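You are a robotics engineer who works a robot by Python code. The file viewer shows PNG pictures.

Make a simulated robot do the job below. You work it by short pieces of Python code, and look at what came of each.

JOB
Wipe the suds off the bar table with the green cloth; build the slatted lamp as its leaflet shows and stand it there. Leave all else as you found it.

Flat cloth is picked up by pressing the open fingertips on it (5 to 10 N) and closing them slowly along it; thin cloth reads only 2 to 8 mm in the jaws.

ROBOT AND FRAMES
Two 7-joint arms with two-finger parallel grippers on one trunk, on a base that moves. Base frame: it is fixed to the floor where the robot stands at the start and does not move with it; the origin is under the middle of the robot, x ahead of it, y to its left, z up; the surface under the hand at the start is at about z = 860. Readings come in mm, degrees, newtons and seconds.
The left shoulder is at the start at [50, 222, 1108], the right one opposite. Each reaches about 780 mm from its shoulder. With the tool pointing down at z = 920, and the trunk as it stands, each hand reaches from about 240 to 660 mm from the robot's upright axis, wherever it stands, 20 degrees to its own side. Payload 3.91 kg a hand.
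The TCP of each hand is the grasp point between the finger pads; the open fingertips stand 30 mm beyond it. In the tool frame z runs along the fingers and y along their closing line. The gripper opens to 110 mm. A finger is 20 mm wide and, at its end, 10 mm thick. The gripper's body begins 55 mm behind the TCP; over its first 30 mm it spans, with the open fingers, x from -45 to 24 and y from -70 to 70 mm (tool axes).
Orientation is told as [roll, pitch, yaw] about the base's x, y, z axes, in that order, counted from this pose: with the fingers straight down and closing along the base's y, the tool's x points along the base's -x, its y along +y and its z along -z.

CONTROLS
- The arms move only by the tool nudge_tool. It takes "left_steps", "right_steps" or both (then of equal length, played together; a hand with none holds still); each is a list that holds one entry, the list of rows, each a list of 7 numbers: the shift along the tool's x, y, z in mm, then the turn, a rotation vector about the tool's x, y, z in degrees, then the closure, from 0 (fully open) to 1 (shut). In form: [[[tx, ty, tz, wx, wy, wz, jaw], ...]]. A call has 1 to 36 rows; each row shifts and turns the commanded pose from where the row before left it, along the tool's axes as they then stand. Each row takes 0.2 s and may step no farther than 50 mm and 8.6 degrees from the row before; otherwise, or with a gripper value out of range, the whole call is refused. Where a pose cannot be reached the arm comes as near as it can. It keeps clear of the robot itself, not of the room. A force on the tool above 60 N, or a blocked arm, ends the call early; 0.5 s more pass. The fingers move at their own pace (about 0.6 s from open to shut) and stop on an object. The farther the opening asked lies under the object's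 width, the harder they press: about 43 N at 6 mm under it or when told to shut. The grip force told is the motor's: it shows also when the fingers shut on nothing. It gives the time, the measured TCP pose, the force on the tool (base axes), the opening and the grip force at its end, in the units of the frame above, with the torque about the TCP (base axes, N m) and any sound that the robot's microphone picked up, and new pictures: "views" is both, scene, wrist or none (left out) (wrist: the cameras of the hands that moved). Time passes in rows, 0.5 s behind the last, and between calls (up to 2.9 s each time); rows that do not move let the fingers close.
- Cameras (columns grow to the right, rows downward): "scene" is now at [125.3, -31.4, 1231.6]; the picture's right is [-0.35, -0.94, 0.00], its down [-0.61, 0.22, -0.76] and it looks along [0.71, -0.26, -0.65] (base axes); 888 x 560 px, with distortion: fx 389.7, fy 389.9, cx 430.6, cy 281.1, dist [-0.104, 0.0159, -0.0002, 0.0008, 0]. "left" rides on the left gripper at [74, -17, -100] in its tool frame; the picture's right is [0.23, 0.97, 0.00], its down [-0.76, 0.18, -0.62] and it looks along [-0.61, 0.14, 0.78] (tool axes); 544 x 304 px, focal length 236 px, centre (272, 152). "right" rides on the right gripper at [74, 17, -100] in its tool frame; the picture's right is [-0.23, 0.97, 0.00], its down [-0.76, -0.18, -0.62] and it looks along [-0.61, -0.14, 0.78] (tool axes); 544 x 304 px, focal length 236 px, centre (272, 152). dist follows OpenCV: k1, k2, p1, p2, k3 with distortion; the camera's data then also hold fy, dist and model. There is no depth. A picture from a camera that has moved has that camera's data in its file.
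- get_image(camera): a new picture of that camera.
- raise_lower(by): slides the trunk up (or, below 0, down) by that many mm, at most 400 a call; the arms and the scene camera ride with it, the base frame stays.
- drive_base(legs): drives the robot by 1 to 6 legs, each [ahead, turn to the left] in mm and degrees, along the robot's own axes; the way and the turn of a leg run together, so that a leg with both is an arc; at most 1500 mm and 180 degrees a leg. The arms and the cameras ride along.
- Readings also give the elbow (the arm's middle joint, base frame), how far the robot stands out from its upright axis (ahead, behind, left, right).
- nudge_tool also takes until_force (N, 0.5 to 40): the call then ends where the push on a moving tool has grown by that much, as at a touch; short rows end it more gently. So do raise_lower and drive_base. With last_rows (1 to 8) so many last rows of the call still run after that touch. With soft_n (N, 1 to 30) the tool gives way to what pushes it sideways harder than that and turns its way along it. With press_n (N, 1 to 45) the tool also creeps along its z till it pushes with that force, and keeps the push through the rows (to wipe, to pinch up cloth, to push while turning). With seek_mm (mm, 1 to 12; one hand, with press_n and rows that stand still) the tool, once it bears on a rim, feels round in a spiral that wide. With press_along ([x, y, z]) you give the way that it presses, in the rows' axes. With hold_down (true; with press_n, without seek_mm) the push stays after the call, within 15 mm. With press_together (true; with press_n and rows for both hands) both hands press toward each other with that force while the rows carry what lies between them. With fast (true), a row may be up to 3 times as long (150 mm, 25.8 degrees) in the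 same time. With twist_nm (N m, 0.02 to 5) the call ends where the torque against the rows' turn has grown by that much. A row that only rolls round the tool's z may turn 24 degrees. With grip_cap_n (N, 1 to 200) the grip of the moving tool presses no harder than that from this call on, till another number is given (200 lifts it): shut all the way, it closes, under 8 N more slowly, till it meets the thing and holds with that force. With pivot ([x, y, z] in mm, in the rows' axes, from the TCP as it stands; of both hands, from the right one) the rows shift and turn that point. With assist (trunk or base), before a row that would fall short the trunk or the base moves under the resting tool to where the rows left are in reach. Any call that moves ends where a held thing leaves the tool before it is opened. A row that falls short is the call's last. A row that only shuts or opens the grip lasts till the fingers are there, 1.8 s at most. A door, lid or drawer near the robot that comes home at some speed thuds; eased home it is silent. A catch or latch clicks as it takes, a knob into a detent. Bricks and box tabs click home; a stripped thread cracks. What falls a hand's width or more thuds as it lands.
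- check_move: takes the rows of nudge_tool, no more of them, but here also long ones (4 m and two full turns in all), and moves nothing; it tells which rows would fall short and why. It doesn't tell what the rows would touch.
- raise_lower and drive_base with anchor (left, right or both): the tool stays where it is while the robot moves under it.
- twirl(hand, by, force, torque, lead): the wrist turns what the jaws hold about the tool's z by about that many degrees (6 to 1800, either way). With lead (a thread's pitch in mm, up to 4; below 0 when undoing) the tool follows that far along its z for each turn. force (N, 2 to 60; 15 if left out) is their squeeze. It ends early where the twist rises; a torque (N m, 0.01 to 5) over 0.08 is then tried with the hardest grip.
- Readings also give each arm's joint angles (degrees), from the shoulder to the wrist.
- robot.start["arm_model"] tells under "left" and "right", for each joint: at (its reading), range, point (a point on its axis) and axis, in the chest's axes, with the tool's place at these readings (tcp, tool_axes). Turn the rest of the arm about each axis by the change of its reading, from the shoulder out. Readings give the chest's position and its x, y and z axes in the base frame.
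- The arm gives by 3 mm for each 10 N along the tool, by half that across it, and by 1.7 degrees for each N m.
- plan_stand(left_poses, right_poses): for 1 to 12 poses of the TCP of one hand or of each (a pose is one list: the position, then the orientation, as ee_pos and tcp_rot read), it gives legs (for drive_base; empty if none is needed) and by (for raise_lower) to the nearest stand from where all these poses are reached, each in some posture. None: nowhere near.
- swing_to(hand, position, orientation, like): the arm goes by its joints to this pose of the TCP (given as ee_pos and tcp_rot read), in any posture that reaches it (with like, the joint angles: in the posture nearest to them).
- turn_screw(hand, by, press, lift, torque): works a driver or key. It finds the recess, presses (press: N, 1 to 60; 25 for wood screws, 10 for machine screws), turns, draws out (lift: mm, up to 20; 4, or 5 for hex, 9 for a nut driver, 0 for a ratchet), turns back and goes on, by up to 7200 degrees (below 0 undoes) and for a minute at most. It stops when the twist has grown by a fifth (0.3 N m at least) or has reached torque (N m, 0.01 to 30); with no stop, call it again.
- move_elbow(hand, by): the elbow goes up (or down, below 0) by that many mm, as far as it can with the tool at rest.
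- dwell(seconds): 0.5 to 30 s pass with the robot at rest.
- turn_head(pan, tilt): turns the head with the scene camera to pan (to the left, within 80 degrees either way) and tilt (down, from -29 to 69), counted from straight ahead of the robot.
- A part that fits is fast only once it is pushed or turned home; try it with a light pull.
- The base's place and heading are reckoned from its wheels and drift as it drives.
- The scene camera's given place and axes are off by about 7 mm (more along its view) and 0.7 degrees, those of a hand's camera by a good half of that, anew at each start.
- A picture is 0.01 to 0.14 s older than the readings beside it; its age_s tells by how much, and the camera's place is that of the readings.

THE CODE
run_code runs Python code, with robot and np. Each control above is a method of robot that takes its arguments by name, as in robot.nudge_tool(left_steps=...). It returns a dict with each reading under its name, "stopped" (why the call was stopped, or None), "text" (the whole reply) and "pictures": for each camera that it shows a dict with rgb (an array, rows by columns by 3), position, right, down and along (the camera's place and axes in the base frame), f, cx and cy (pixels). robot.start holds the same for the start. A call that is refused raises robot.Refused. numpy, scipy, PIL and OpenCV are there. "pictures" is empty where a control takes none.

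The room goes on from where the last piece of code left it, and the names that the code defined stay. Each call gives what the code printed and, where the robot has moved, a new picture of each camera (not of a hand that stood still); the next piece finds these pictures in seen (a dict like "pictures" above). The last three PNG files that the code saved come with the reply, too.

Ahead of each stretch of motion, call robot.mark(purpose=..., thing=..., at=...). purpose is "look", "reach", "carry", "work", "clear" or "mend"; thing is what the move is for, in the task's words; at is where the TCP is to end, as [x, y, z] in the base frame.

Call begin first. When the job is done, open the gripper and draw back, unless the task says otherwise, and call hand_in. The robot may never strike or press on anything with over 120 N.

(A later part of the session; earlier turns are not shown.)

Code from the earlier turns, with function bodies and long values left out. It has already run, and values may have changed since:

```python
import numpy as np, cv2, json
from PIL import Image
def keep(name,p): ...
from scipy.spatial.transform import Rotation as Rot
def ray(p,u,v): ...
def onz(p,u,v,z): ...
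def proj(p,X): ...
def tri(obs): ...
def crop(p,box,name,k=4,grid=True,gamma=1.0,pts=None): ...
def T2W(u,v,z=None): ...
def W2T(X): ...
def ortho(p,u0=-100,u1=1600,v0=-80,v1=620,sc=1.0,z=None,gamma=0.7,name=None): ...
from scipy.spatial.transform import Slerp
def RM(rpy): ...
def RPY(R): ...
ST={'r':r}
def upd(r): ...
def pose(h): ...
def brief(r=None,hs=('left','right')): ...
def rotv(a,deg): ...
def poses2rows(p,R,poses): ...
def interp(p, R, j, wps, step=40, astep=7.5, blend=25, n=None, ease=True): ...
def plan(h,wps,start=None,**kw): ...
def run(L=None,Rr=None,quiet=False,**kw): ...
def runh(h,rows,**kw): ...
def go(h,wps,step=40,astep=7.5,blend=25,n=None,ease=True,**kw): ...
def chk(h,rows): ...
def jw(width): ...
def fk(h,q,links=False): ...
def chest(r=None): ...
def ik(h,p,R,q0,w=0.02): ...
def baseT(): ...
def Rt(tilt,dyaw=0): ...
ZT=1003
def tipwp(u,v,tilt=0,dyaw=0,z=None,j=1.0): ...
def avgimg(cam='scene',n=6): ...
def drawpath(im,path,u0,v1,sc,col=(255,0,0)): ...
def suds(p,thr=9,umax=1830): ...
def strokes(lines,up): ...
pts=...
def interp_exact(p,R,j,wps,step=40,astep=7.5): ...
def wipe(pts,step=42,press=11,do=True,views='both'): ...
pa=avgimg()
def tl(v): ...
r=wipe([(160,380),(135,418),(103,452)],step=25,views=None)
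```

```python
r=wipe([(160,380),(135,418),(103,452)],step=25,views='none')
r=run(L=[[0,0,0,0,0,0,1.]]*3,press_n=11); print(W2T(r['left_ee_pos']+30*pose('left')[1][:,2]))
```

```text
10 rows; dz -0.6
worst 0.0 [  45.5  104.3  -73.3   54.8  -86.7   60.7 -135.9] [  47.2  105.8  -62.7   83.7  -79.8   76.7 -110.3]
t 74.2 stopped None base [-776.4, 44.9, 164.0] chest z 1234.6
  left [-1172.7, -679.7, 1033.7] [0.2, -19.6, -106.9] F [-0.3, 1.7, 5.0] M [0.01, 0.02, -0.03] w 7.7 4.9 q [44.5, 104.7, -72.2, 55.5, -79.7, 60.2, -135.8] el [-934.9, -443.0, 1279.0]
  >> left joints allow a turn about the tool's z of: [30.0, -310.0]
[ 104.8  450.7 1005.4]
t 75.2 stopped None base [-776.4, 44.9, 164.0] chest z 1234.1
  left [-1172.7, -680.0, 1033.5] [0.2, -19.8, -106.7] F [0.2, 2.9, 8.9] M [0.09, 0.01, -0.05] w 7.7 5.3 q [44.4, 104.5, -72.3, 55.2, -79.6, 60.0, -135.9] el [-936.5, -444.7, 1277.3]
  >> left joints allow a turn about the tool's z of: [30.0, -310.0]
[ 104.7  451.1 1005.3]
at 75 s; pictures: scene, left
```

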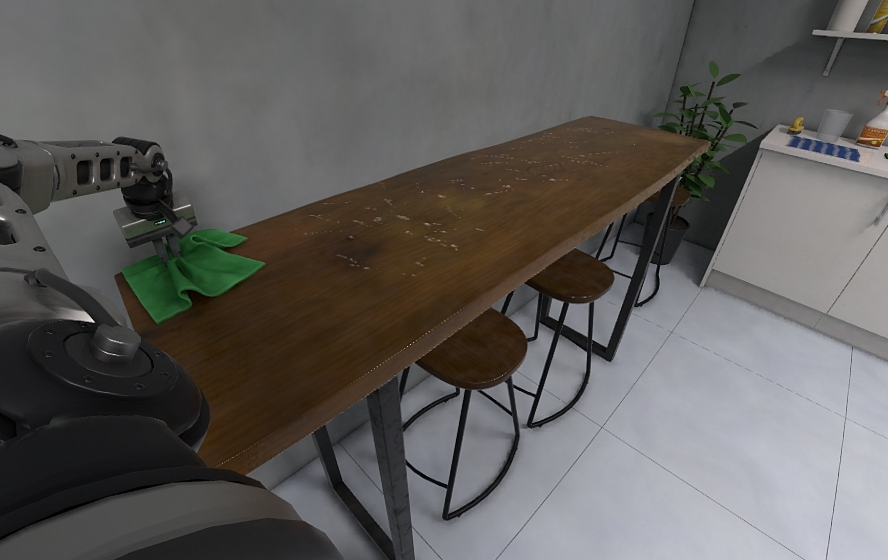

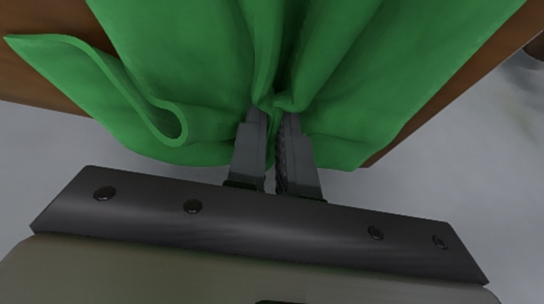

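```python
def tl(v): return float(np.clip((v-120)*0.068,0,25))
def tipwp(u,v,tilt=0,dyaw=0,z=None,j=1.0):
    R=Rt(tilt,dyaw); return (T2W(u,v,ZT if z is None else z)-30*R[:,2]+np.array([0,0,CZ*np.sin(np.radians(abs(tilt)))]),R,j)
CZ=5.0
def wipe(pts,step=32,press=13,do=True,views='both'):
    wps=[tipwp(u,v,tl(v)) for u,v in pts]
    p,R=pose('left')
    w=W2T(p+30*R[:,2]); t0=np.degrees(np.arccos(min(1,-R[2,2]))); dz=w[2]-CZ*np.sin(np.radians(t0))-ZT
    ps=interp_exact(p,R,1.0,[(q+np.array([0,0,dz]),Q,j) for q,Q,j in wps],step=step)
    rows=poses2rows(p,R,ps)
    c,C=chest(); q=np.array(ST['r']['left_joint angles']); worst=0;qs=[]
    for a,A,_ in ps:
        q,e=ik('left',C.T@(a-c),C.T@A,q); worst=max(worst,e); qs.append(q)
    print(len(rows),'rows; dz',round(dz,1),'worst',round(worst,2),np.min(qs,0),np.max(qs,0))
    if not do: return
    if worst>2: raise RuntimeError('out of reach')
    robot.mark(purpose='work',thing='wipe the suds with the green cloth',at=ps[-1][0].tolist())
    r=run(L=rows,press_n=press,views=views); print(W2T(r['left_ee_pos']+30*pose('left')[1][:,2])); return r
r=wipe([(150,420),(218,458)],views='none')
r=upd(robot.drive_base(legs=[[300,-0.4]],anchor='left')); brief(r,['left']); print(baseT())
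pa=avgimg(); ortho(pa,u0=-50,u1=900,sc=1.6,name='o1');
```

```text
5 rows; dz 0.6 worst 0.02 [  42.9   80.8  -68.9   34.9 -113.2   61.1 -135.2] [  59.6  104.3  -54.2   63.8  -84.    72.7 -124.1]
t 76.8 stopped None base [-776.4, 44.9, 164.0] chest z 1234.6
  left [-1280.0, -652.4, 1033.3] [0.1, -23.0, -106.2] F [3.0, 1.5, 11.8] M [0.01, -0.05, -0.04] w 7.7 5.1 q [54.1, 81.3, -47.9, 36.4, -114.4, 73.3, -134.6] el [-1022.1, -416.7, 1209.8]
  >> left joints allow a turn about the tool's z of: [30.0, -310.0]
[ 215.4  456.7 1005.7]
t 83.2 stopped None base [-1065.2, 125.7, 163.4] chest z 1235.3
  left [-1282.3, -655.2, 1032.7] [-0.3, -23.6, -106.7] F [-3.1, -0.2, 10.7] M [0.0, 0.07, -0.02] w 7.7 5.3 q [57.0, 124.5, -102.9, 62.7, -61.3, 43.4, -157.4] el [-1122.7, -355.1, 1315.4]
[ 230.5 -362.1   -0.1]
at 83 s; pictures: scene, right, left, o1.png
```

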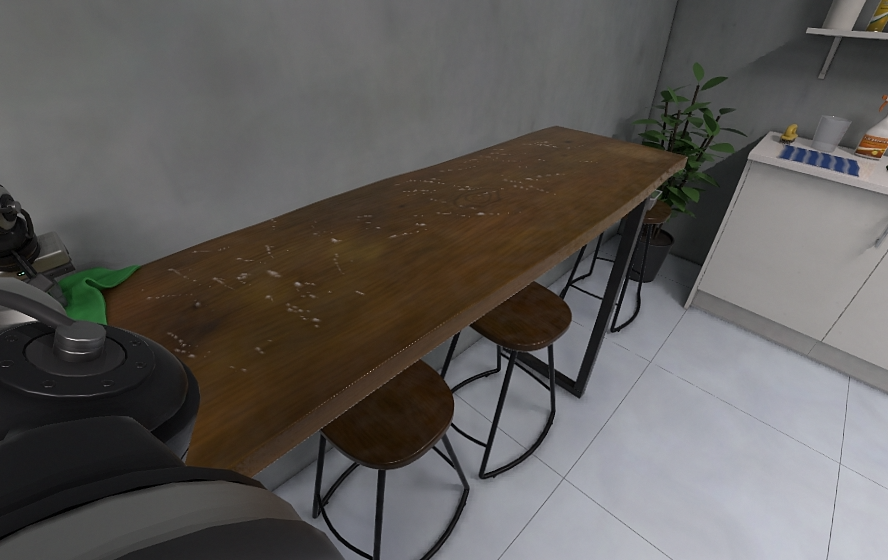

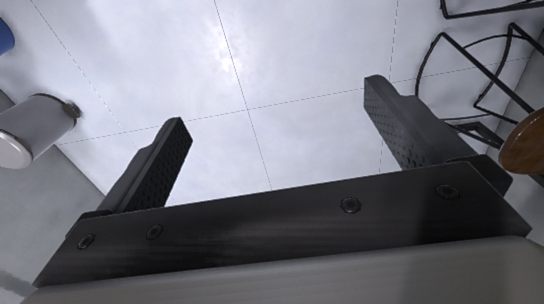

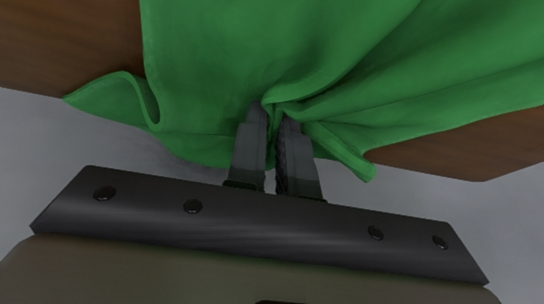

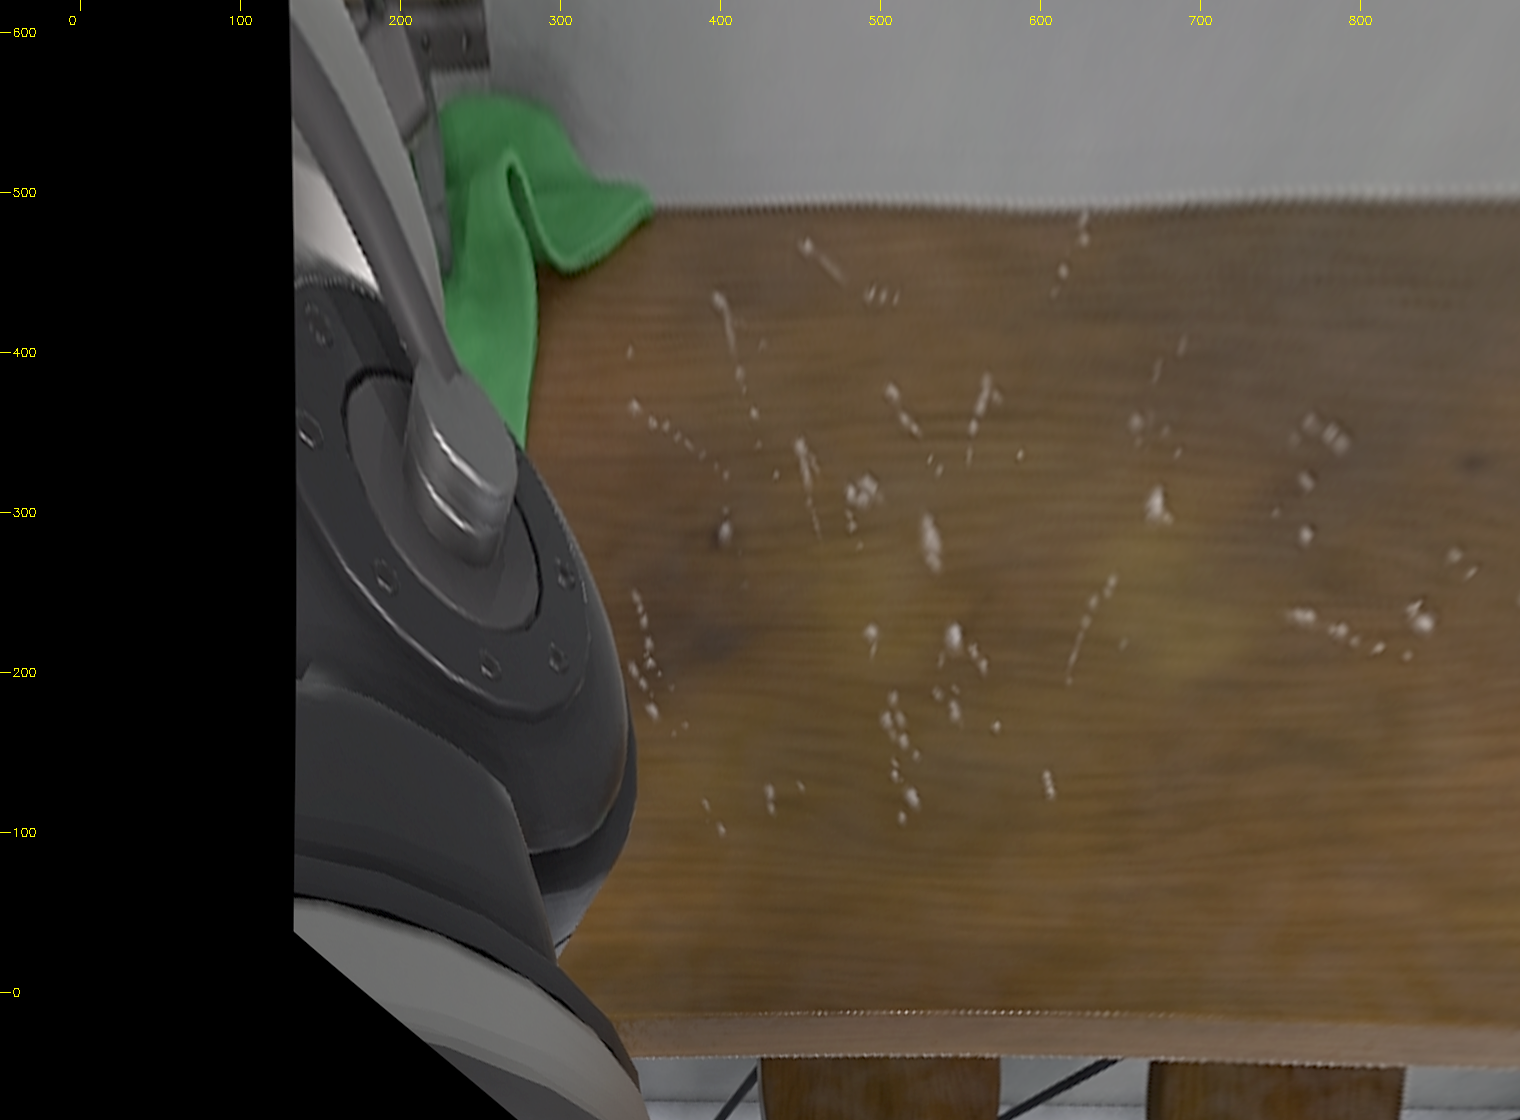

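```python
SL=0.25
def autolines(Sd,ks,pitch,mg=14,off=(8,3)):
    u=Sd[:,0]-off[0]; v=Sd[:,1]-off[1]; kk=u-(470-v)*SL; out=[]
    for k in ks:
        m=np.abs(kk-k)<pitch/2+3
        if m.sum()<1: continue
        out.append((k,SL,max(60,v[m].min()-mg),min(478,v[m].max()+mg+6)))
    return out
def strokes(lines,up):
    pts=[]
    for (k,sl,v0,v1) in lines:
        vs=[v0,v1] if up else [v1,v0]
        pts+=[(k+(470-v)*sl,v) for v in vs]; up=not up
    return pts
def show(p,pts,Sd,u0,u1,sc=1.6):
    im=ortho(p,u0=u0,u1=u1,sc=sc); drawpath(im,Sd,u0,620,sc)
    if len(pts): cv2.polylines(im,[np.array([[(u+8-u0)*sc,(620-v-3)*sc] for u,v in pts],np.int32)],False,(0,255,255),1)
    Image.fromarray(im).save('o1.png')
Sd=suds(pa,7); Sd=Sd[Sd[:,0]>325]
L=autolines(Sd,[290,334,378,422,466,508],44); print(np.array(L))
pts=strokes(L,False); show(pa,pts,Sd,150,1100); wipe(pts,do=False)
```

```text
[[290.    0.2  80.2 386.8]
 [334.    0.2  93.9 419.1]
 [378.    0.2 108.7 454.3]
 [422.    0.2  88.  478. ]
 [466.    0.2 146.  478. ]
 [508.    0.2 103.4 455.9]]
83 rows; dz 0.2 worst 0.02 [  20.3   83.   -99.6   39.3 -113.7   42.7 -151. ] [ 52.4 140.1 -37.7 137.7 -63.2  91.2 -75.8]
at 83 s; pictures: o1.png
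```

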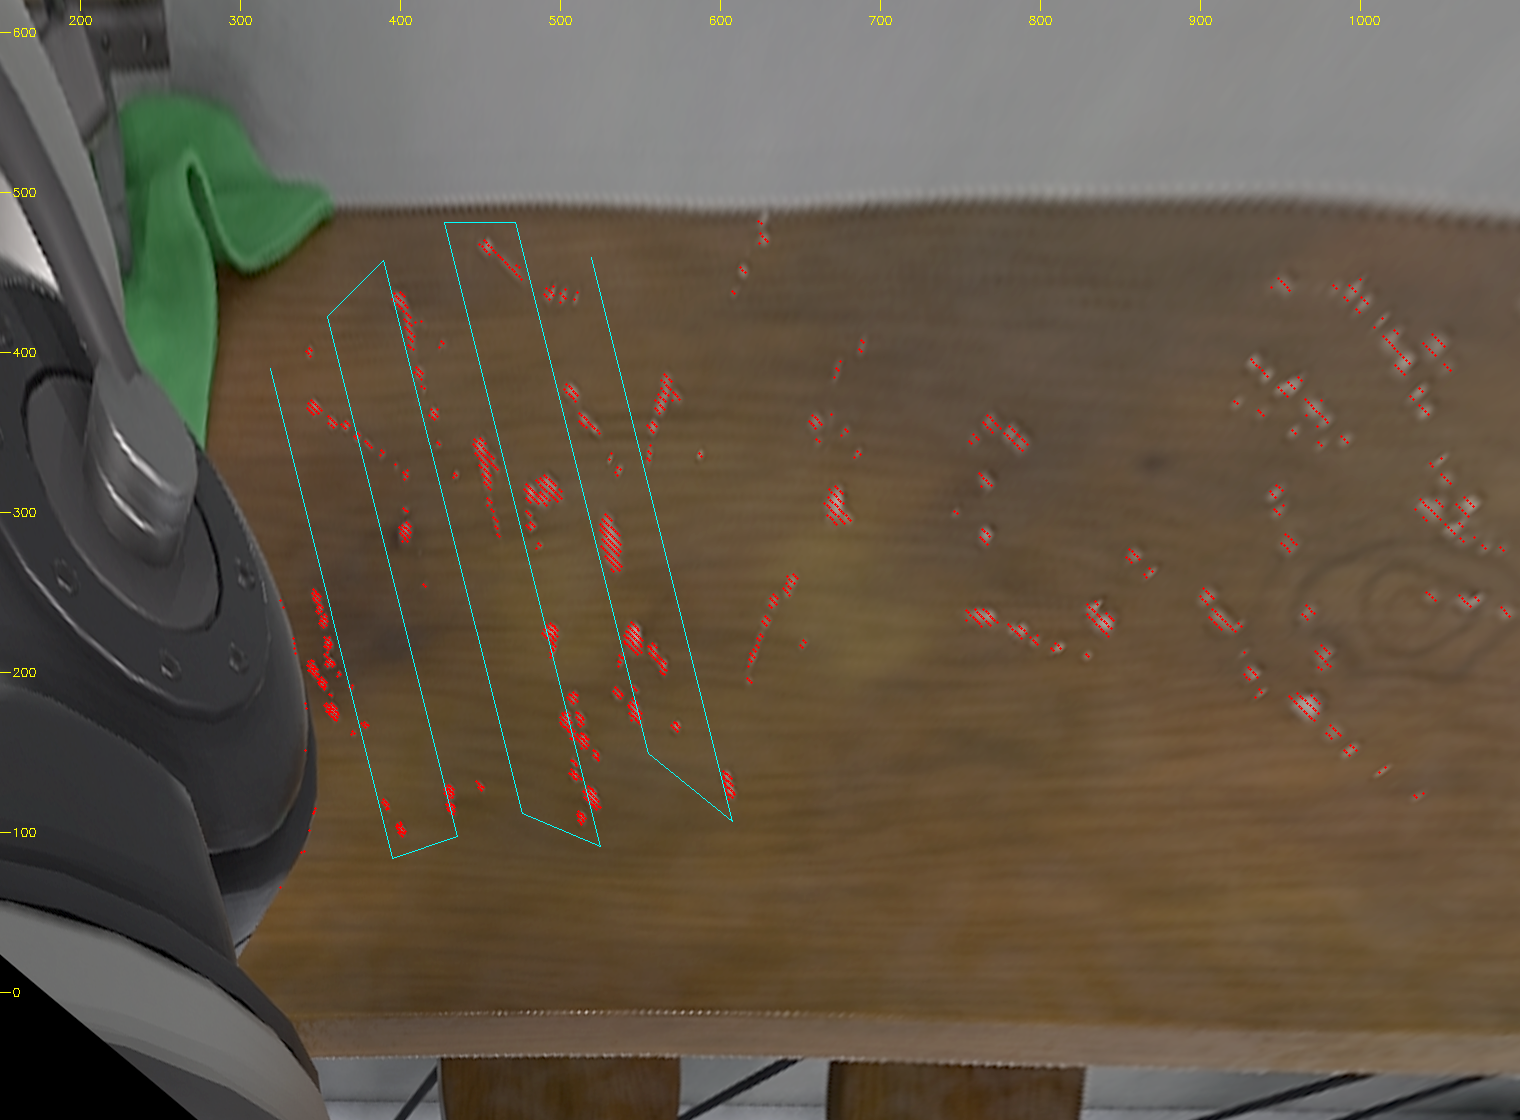

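```python
pts=[(300,380),(335,205),(385,88),(427,94),(345,420),(383,452),(467,112),(515,90),(420,476),(464,474),(547,146),(600,105),(552,300),(560,392)]
r=wipe(pts,step=35)
pa=avgimg(); ortho(pa,u0=150,u1=1100,sc=1.6,name='o1');
```

```text
74 rows; dz 0.2 worst 0.01 [  18.6   81.9  -99.9   42.5 -114.3   42.3 -151.2] [ 52.5 141.3 -35.6 136.4 -63.1  91.5 -76.8]
t 99.7 stopped None base [-1065.1, 125.6, 163.4] chest z 1235.4
  left [-1595.6, -507.8, 1034.1] [0.1, -18.1, -106.6] F [0.4, 1.1, 3.9] M [0.01, -0.03, -0.03] w 7.7 4.6 q [39.0, 74.7, -16.2, 45.7, -129.3, 86.6, -129.6] el [-1323.6, -327.3, 1181.6]
  >> left joints allow a turn about the tool's z of: [40.0, -310.0]
[ 559.1  405.2 1005.6]
at 100 s; pictures: scene, left, o1.png
```

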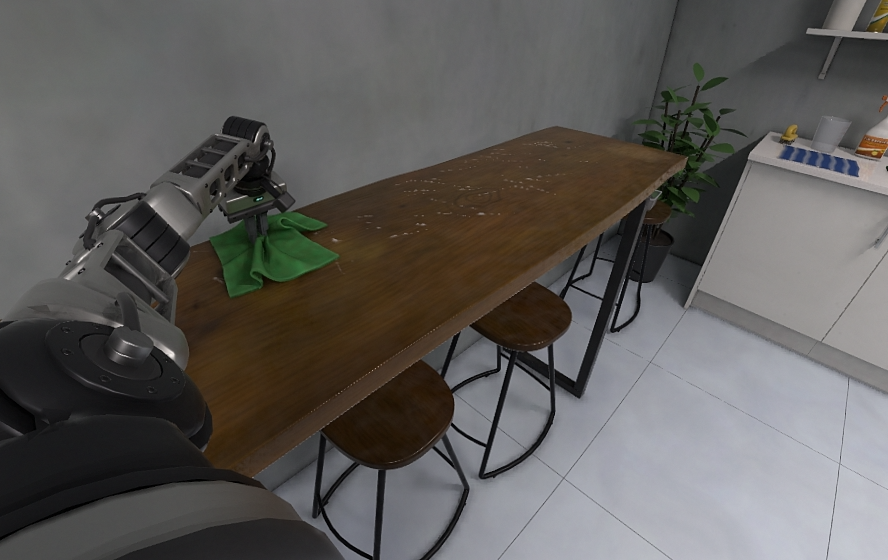

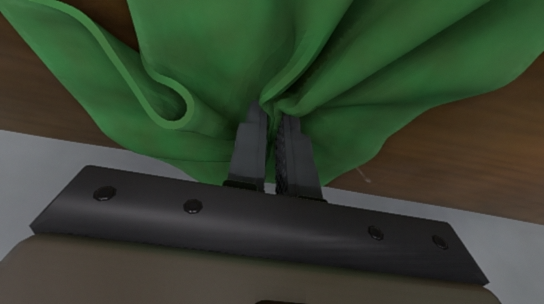

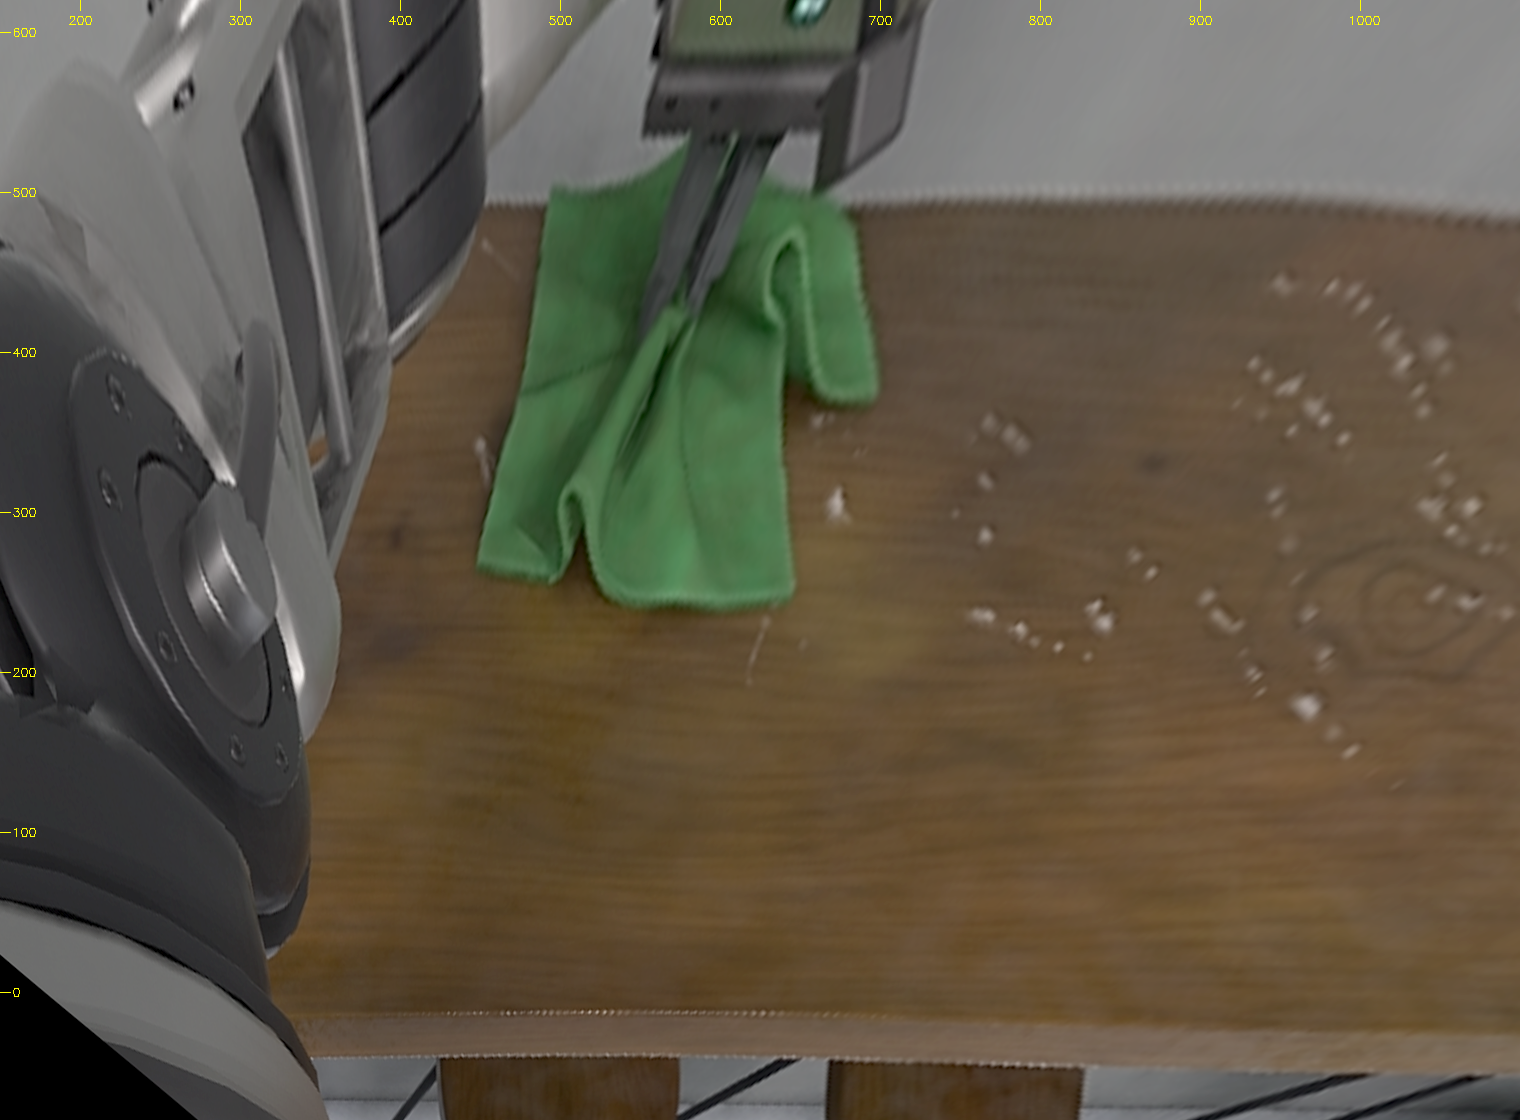

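```python
CZ=3.0
r=wipe([(500,425),(475,440),(437,468),(441,350),(452,280),(530,215),(606,182),(622,228),(640,260),(650,215)],step=30,press=17)
pa=avgimg(); ortho(pa,u0=150,u1=1100,sc=1.6,name='o1');
```

```text
26 rows; dz 1.7 worst 0.03 [ -44.3   79.3  -61.8   49.1 -122.3   51.8 -133.4] [ 28.5 121.8  12.4  97.7 -64.9  83.7 -90.4]
t 105.4 stopped None base [-1065.1, 125.6, 163.5] chest z 1235.3
  left [-1633.5, -312.4, 1033.1] [-0.3, -7.3, -106.6] F [-0.7, -5.7, 19.1] M [-0.12, -0.06, -0.01] w 7.7 4.7 q [-43.9, 118.6, 11.2, 69.9, -63.4, 64.3, -100.5] el [-1357.4, -286.2, 1327.9]
  >> left joints allow a turn about the tool's z of: [70.0, -300.0]
[ 651.2  223.1 1003.3]
at 106 s; pictures: scene, left, o1.png
```

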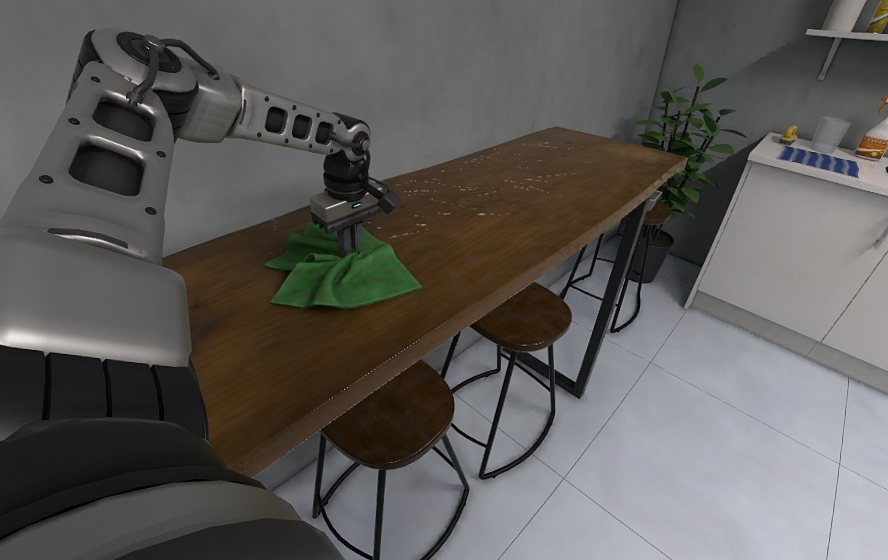

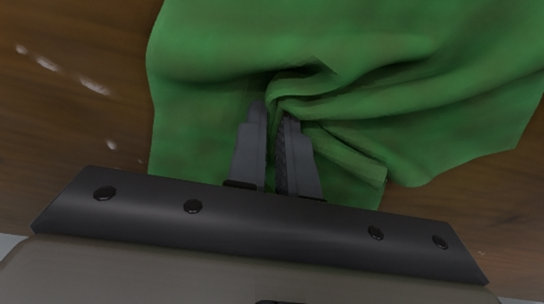

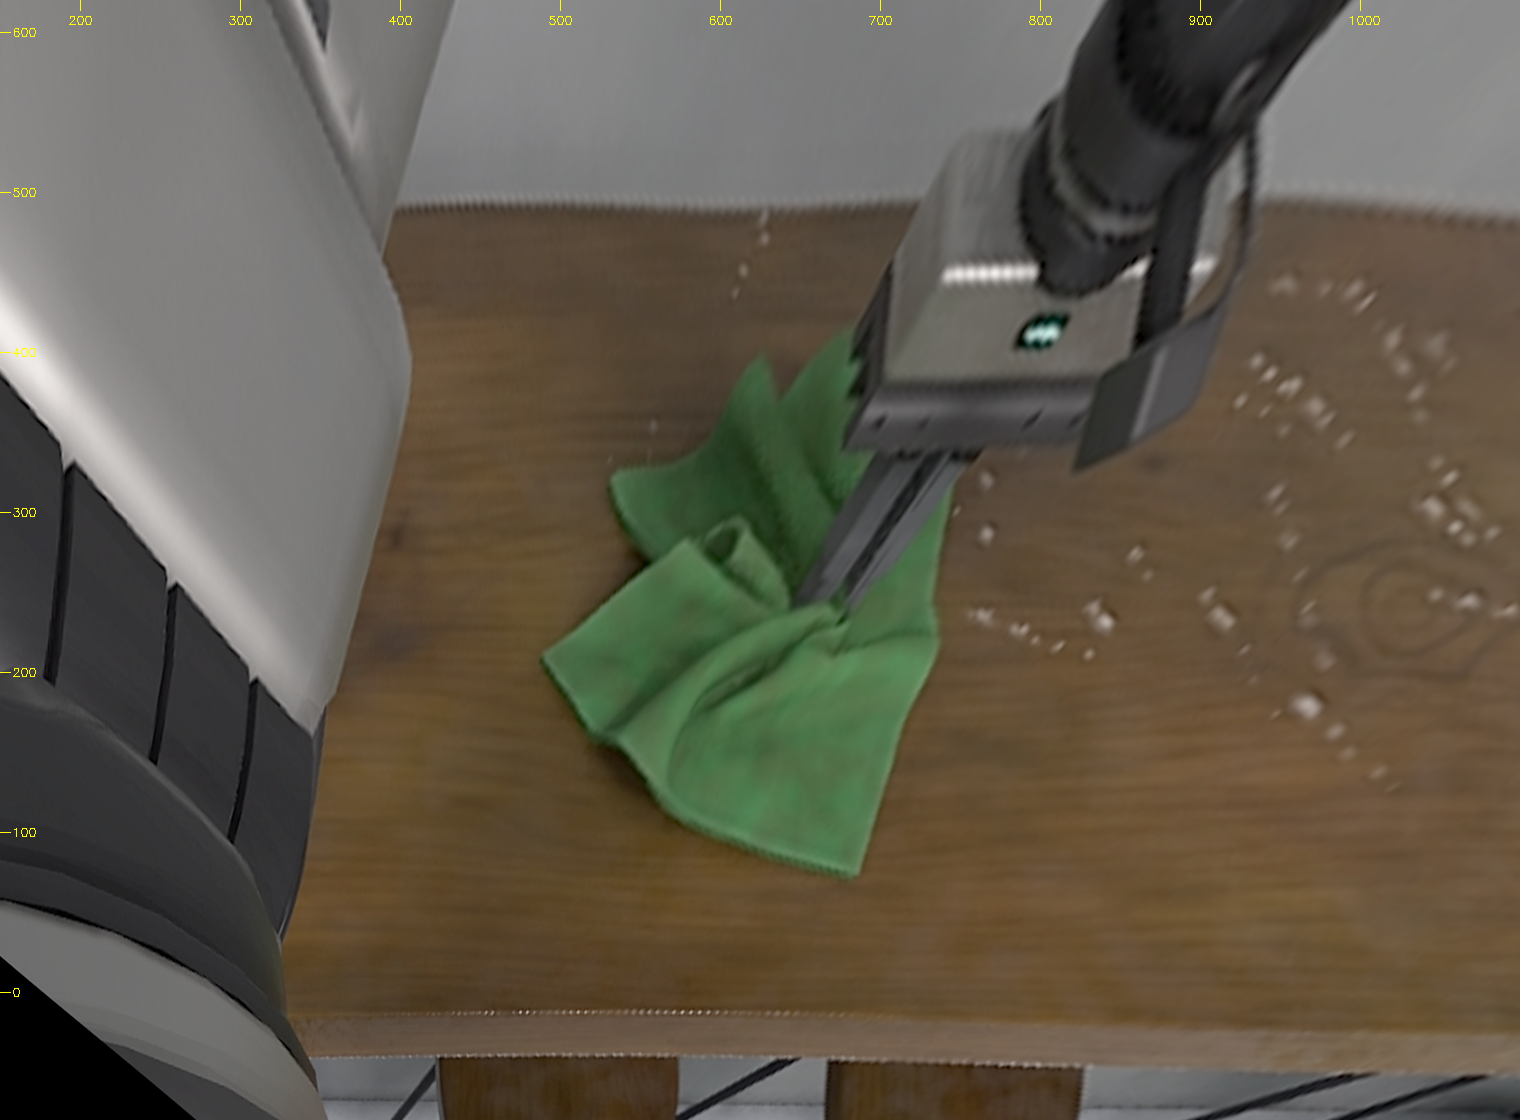

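```python
r=wipe([(585,330),(524,328),(552,355),(560,385)],step=24,press=17,views='none')
r=upd(robot.drive_base(legs=[[290,0]],anchor='left')); brief(r,['left']); print(baseT())
pa=avgimg(); Sd=suds(pa,7); ortho(pa,u0=450,u1=1400,sc=1.6,name='o1');
```

```text
13 rows; dz -0.0 worst 0.01 [ -41.9  108.2  -33.4   54.   -74.6   56.7 -120.4] [  -4.1  116.9    9.3   76.5  -65.3   64.3 -101.9]
t 108.8 stopped None base [-1065.0, 125.6, 163.5] chest z 1235.3
  left [-1588.6, -483.5, 1032.7] [0.1, -17.3, -106.2] F [1.4, 3.1, 11.2] M [0.1, 0.0, -0.02] w 7.7 4.8 q [-35.5, 104.9, 5.4, 54.6, -76.9, 64.5, -118.3] el [-1316.3, -328.8, 1287.3]
  >> left joints allow a turn about the tool's z of: [50.0, -300.0]
[ 559.3  379.6 1004.1]
t 115.0 stopped None base [-1346.6, 212.0, 163.3] chest z 1234.9
  left [-1593.4, -482.5, 1033.5] [0.0, -17.6, -106.4] F [-0.4, 0.9, 12.6] M [0.06, 0.01, 0.01] w 7.7 5.1 q [35.7, 130.2, -94.0, 85.0, -55.9, 37.2, -143.9] el [-1425.3, -245.7, 1377.9]
[ 524.9 -365.    -0.2]
at 115 s; pictures: scene, right, left, o1.png
```

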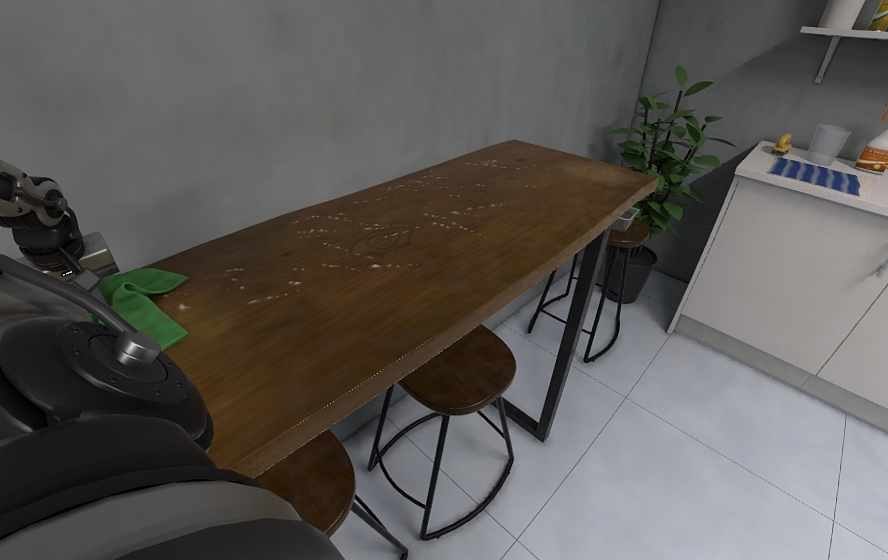

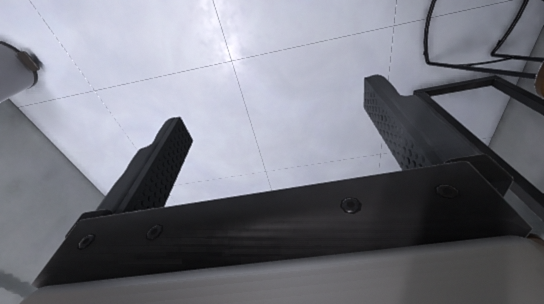

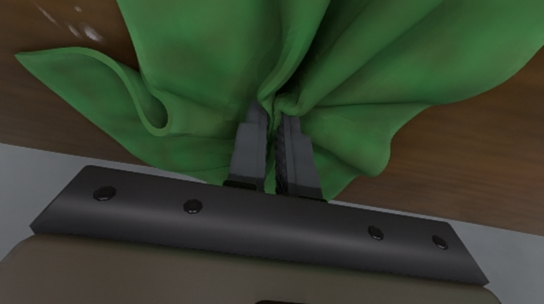

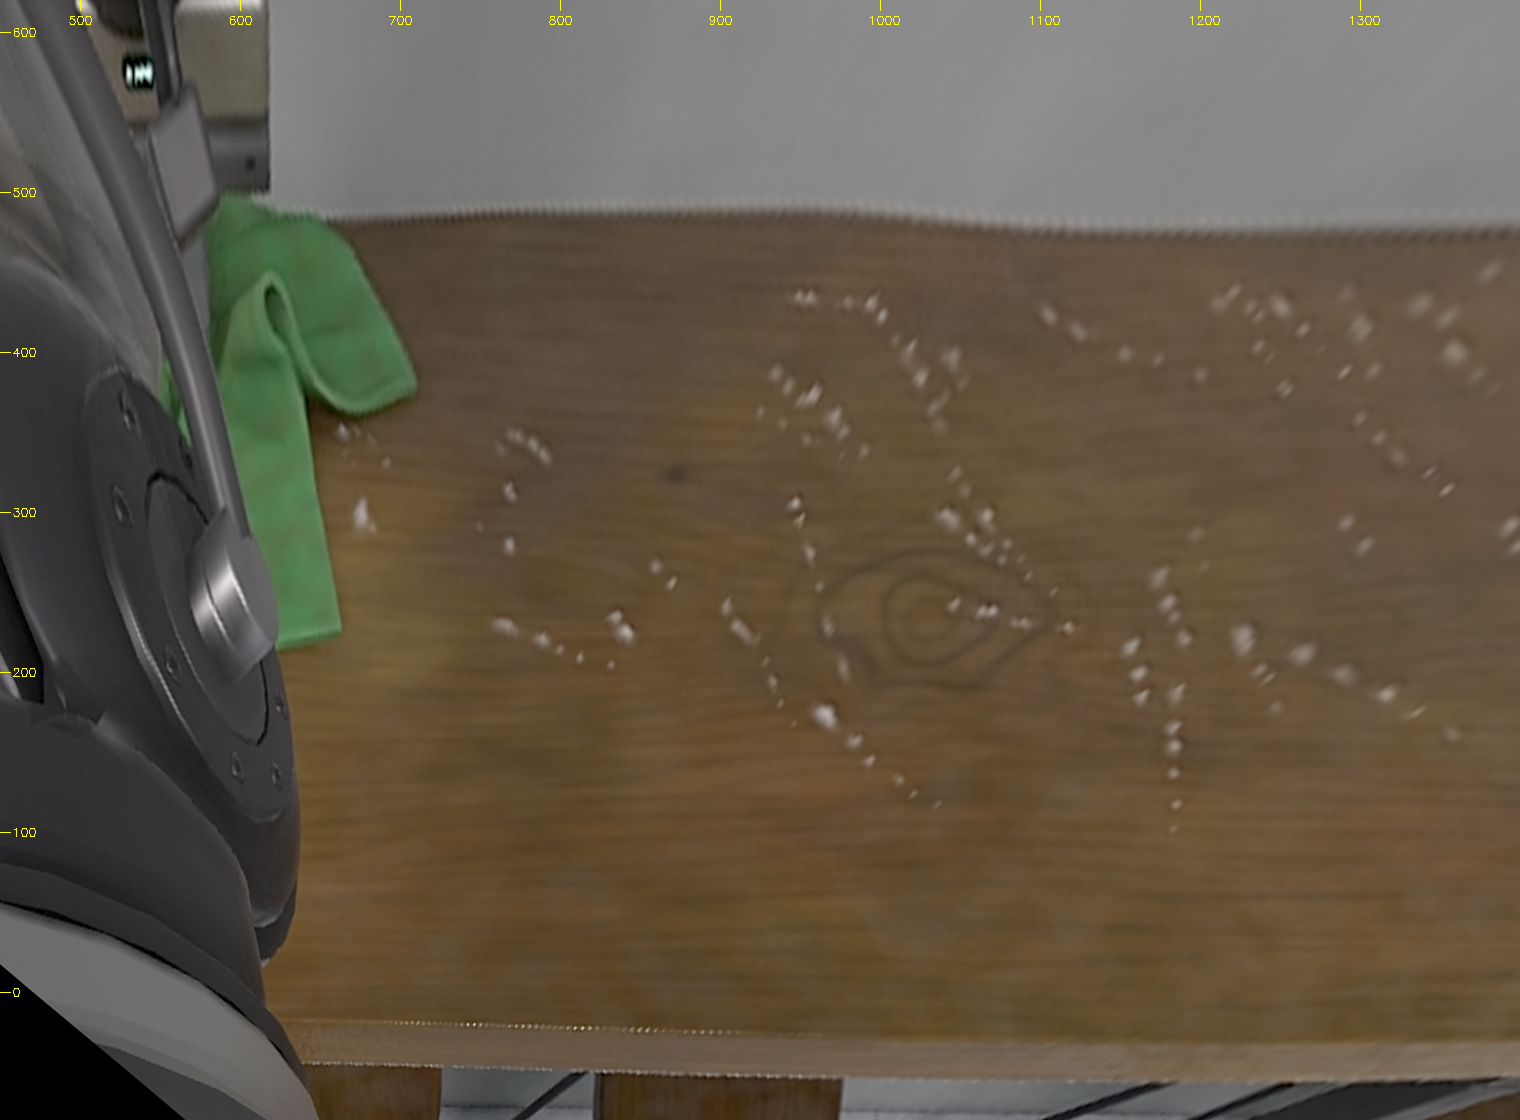

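```python
pts=[(603,432),(621,478),(682,405),(655,350),(680,332),(668,293),(748,285),(762,280),(757,348),(784,340),(752,232),(805,209),(828,206),(830,235),(854,268),(897,243),(925,195),(957,173),(1003,134),(1030,115),(969,200),(953,255),(938,312)]
r=wipe(pts,step=25,press=17)
pb=avgimg()
r=upd(robot.drive_base(legs=[[335,-1.2]],anchor='left')); brief(r,['left']); print(baseT())
pa=avgimg(); ortho(pb,u0=450,u1=1400,sc=1.6,name='o2'); ortho(pa,u0=850,u1=1880,sc=1.6,name='o1');
```

```text
62 rows; dz 1.0 worst 0.01 [ -59.3  111.7  -92.    50.8  -72.6   38.  -146.9] [ 34.7 134.1  21.7 104.5 -46.1  66.1 -95.9]
t 128.4 stopped None base [-1346.6, 212.0, 163.3] chest z 1235.3
  left [-1934.4, -315.9, 1033.2] [-0.1, -12.7, -106.6] F [-0.8, 2.3, 9.1] M [0.13, -0.04, 0.01] w 7.7 5.6 q [-57.3, 118.1, 17.9, 48.5, -60.7, 65.3, -115.9] el [-1658.4, -198.8, 1297.4]
  >> left joints allow a turn about the tool's z of: [60.0, -310.0]
[ 938.6  314.7 1003.9]
t 130.3 stopped None base [-1404.7, 227.5, 163.3] chest z 1235.6
  left [-1935.0, -317.7, 1032.9] [-0.1, -13.1, -106.6] F [1.9, 0.9, 10.7] M [0.04, -0.07, 0.02] w 7.7 5.0 q [-26.3, 106.0, -0.3, 66.7, -77.7, 66.9, -108.7] el [-1650.6, -222.7, 1301.1]
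  >> cut short: leg 1
[ 585.  -363.3   -0.2]
at 130 s; pictures: scene, right, left, o2.png, o1.png
```

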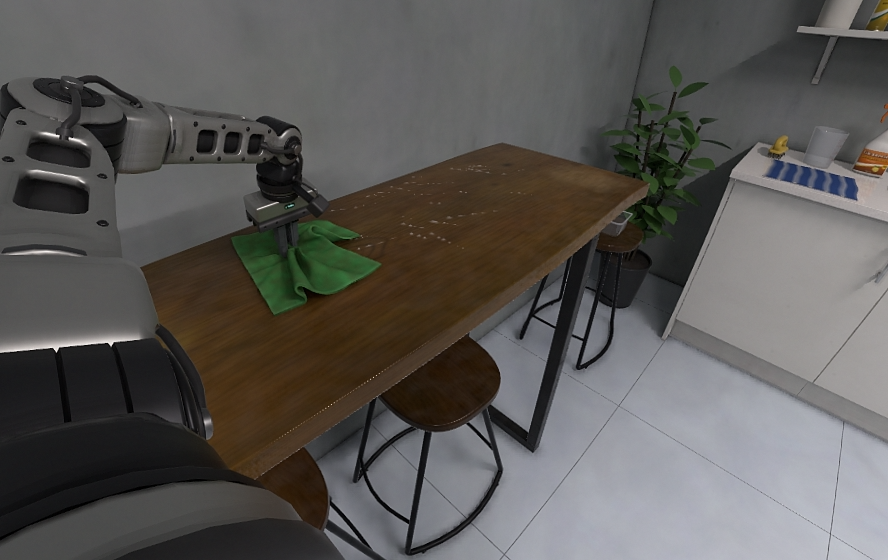

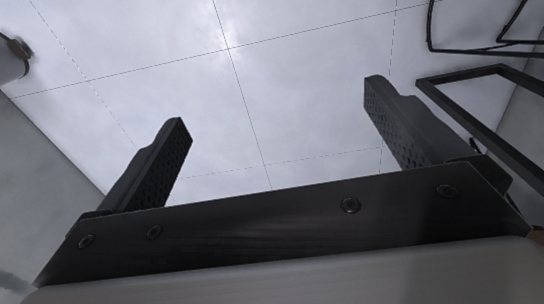

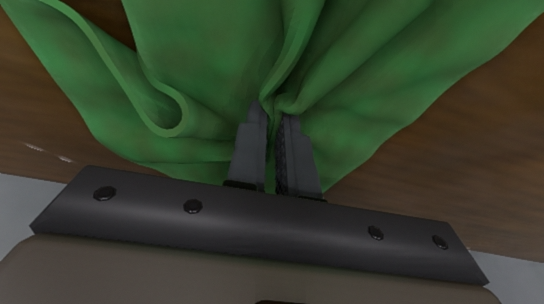

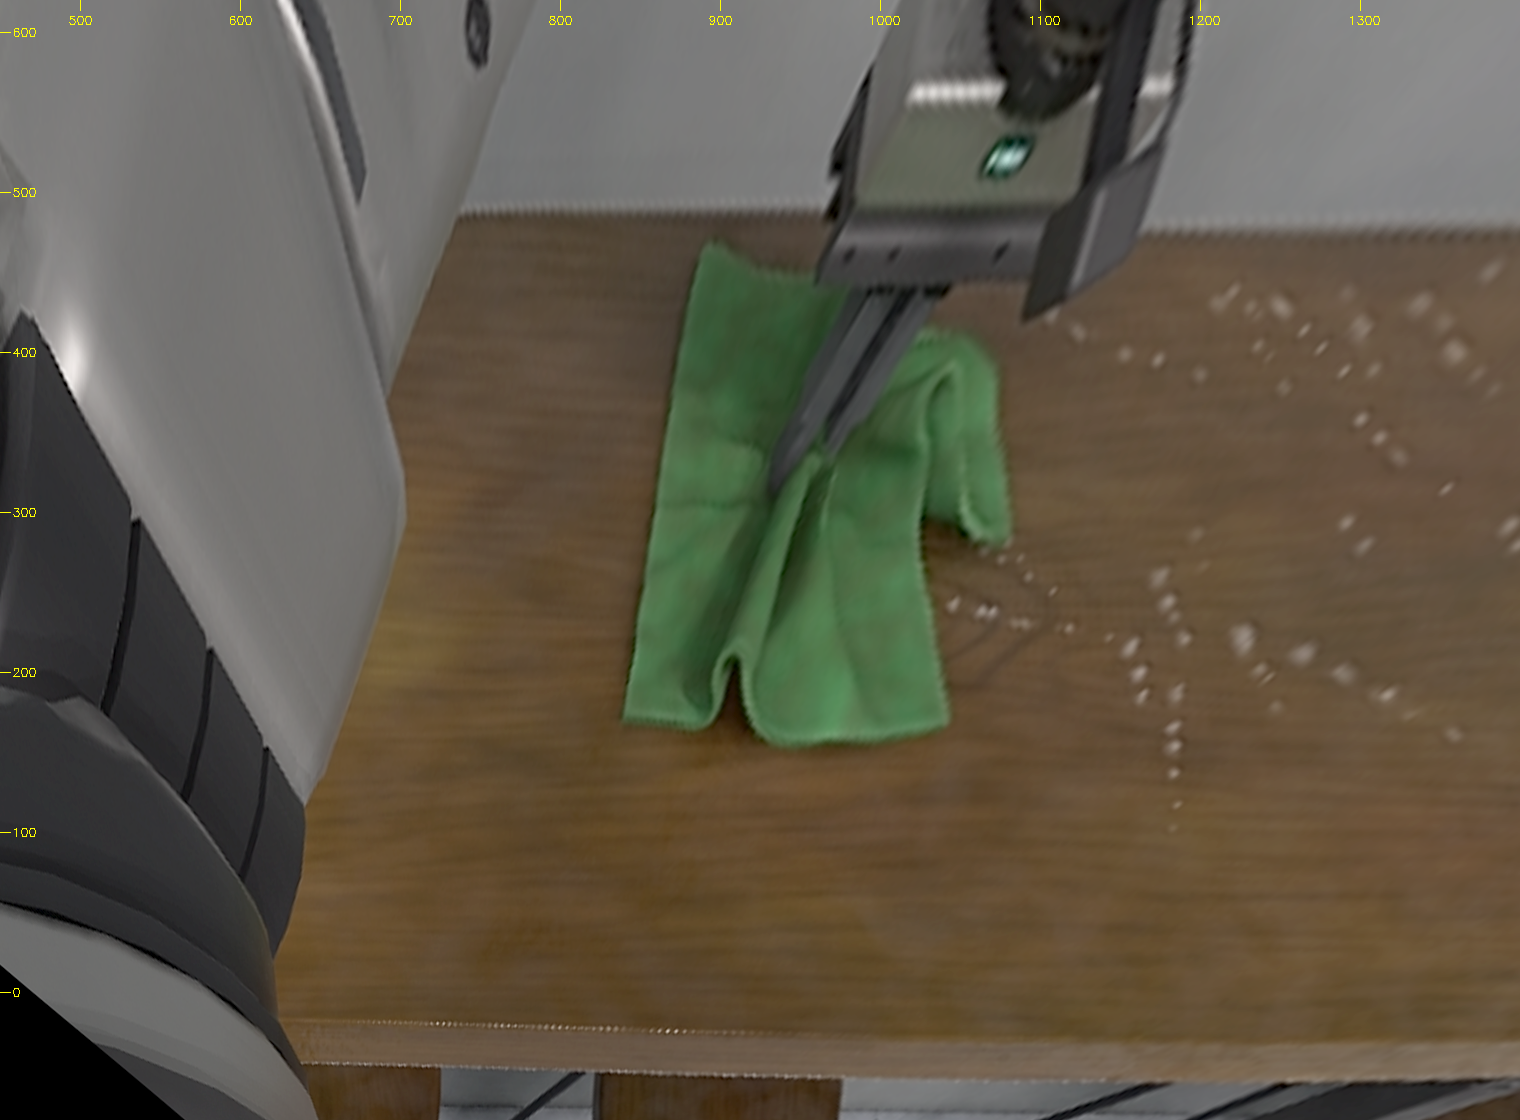

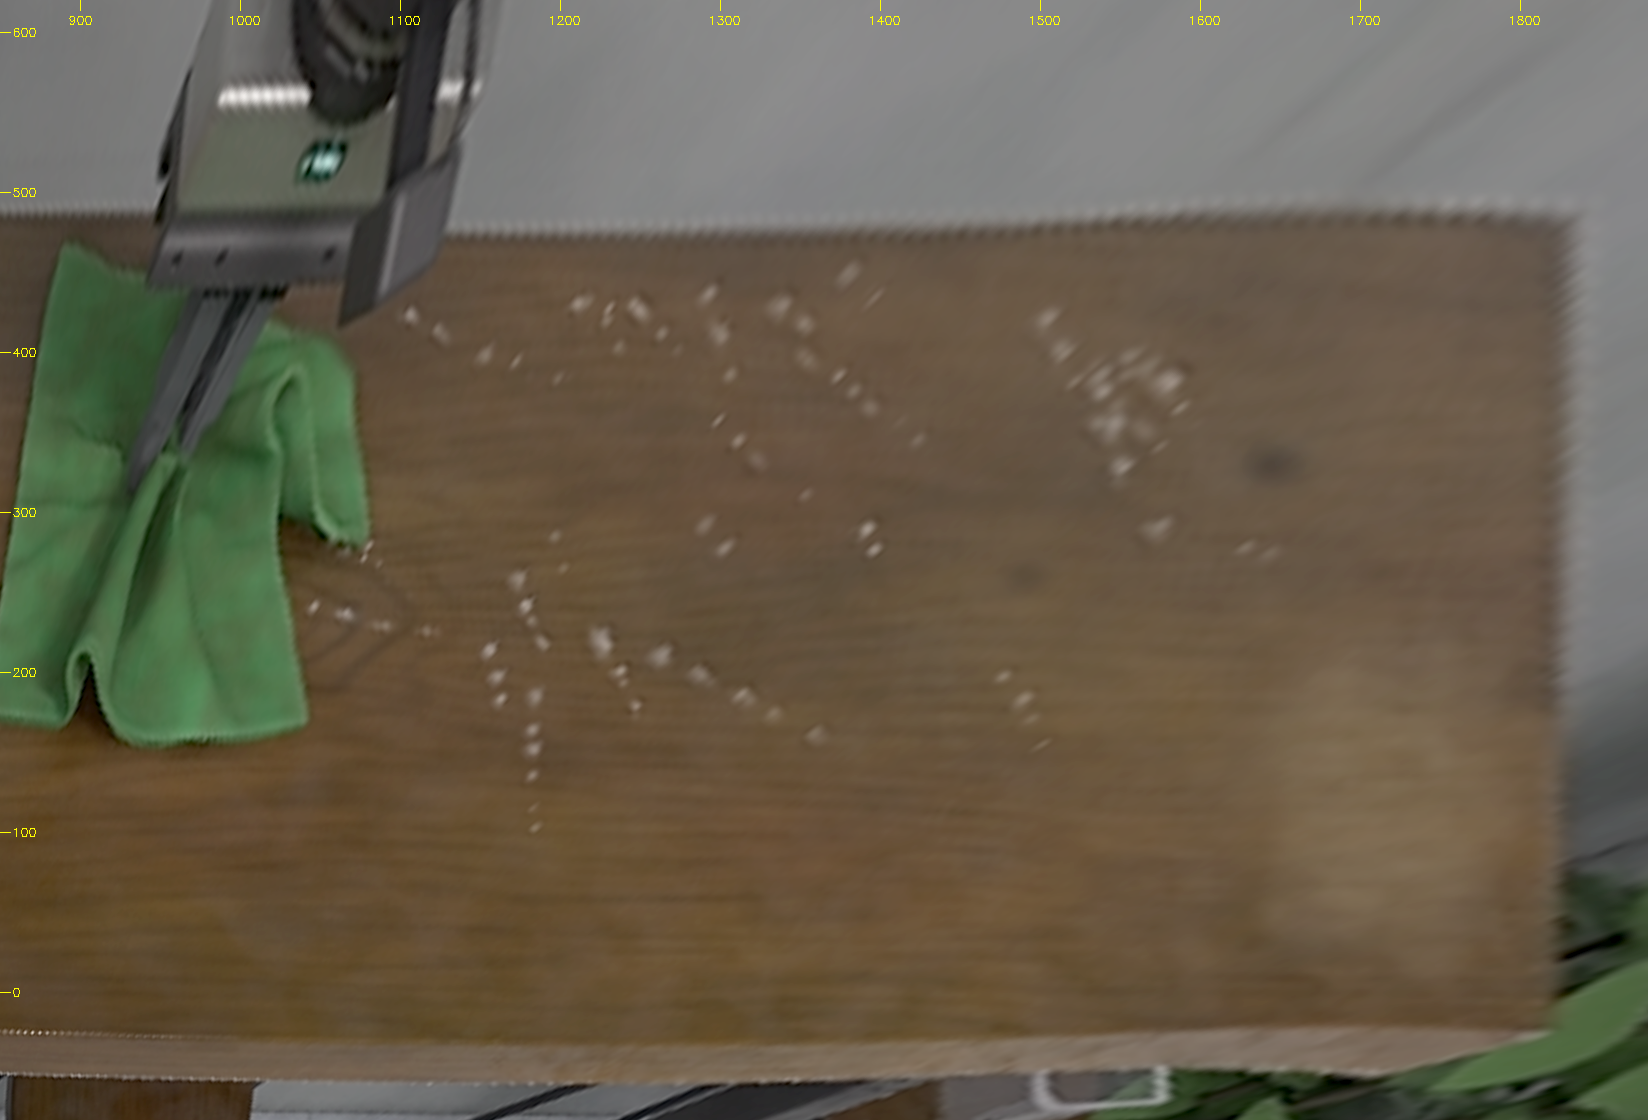

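```python
r=upd(robot.drive_base(legs=[[290,-1.2]],anchor='left')); brief(r,['left']); print(baseT())
pa=avgimg(); ortho(pa,u0=850,u1=1880,sc=1.6,name='o1');
```

```text
t 136.7 stopped None base [-1686.1, 319.4, 161.9] chest z 1234.7
  left [-1941.1, -314.7, 1033.6] [-0.2, -13.1, -106.7] F [-0.5, -0.3, 3.6] M [-0.02, -0.02, 0.02] w 7.7 5.1 q [36.2, 136.0, -92.4, 97.1, -60.2, 39.2, -135.9] el [-1758.4, -123.4, 1397.9]
[ 880.9 -371.5   -1.6]
at 137 s; pictures: scene, right, left, o1.png
```

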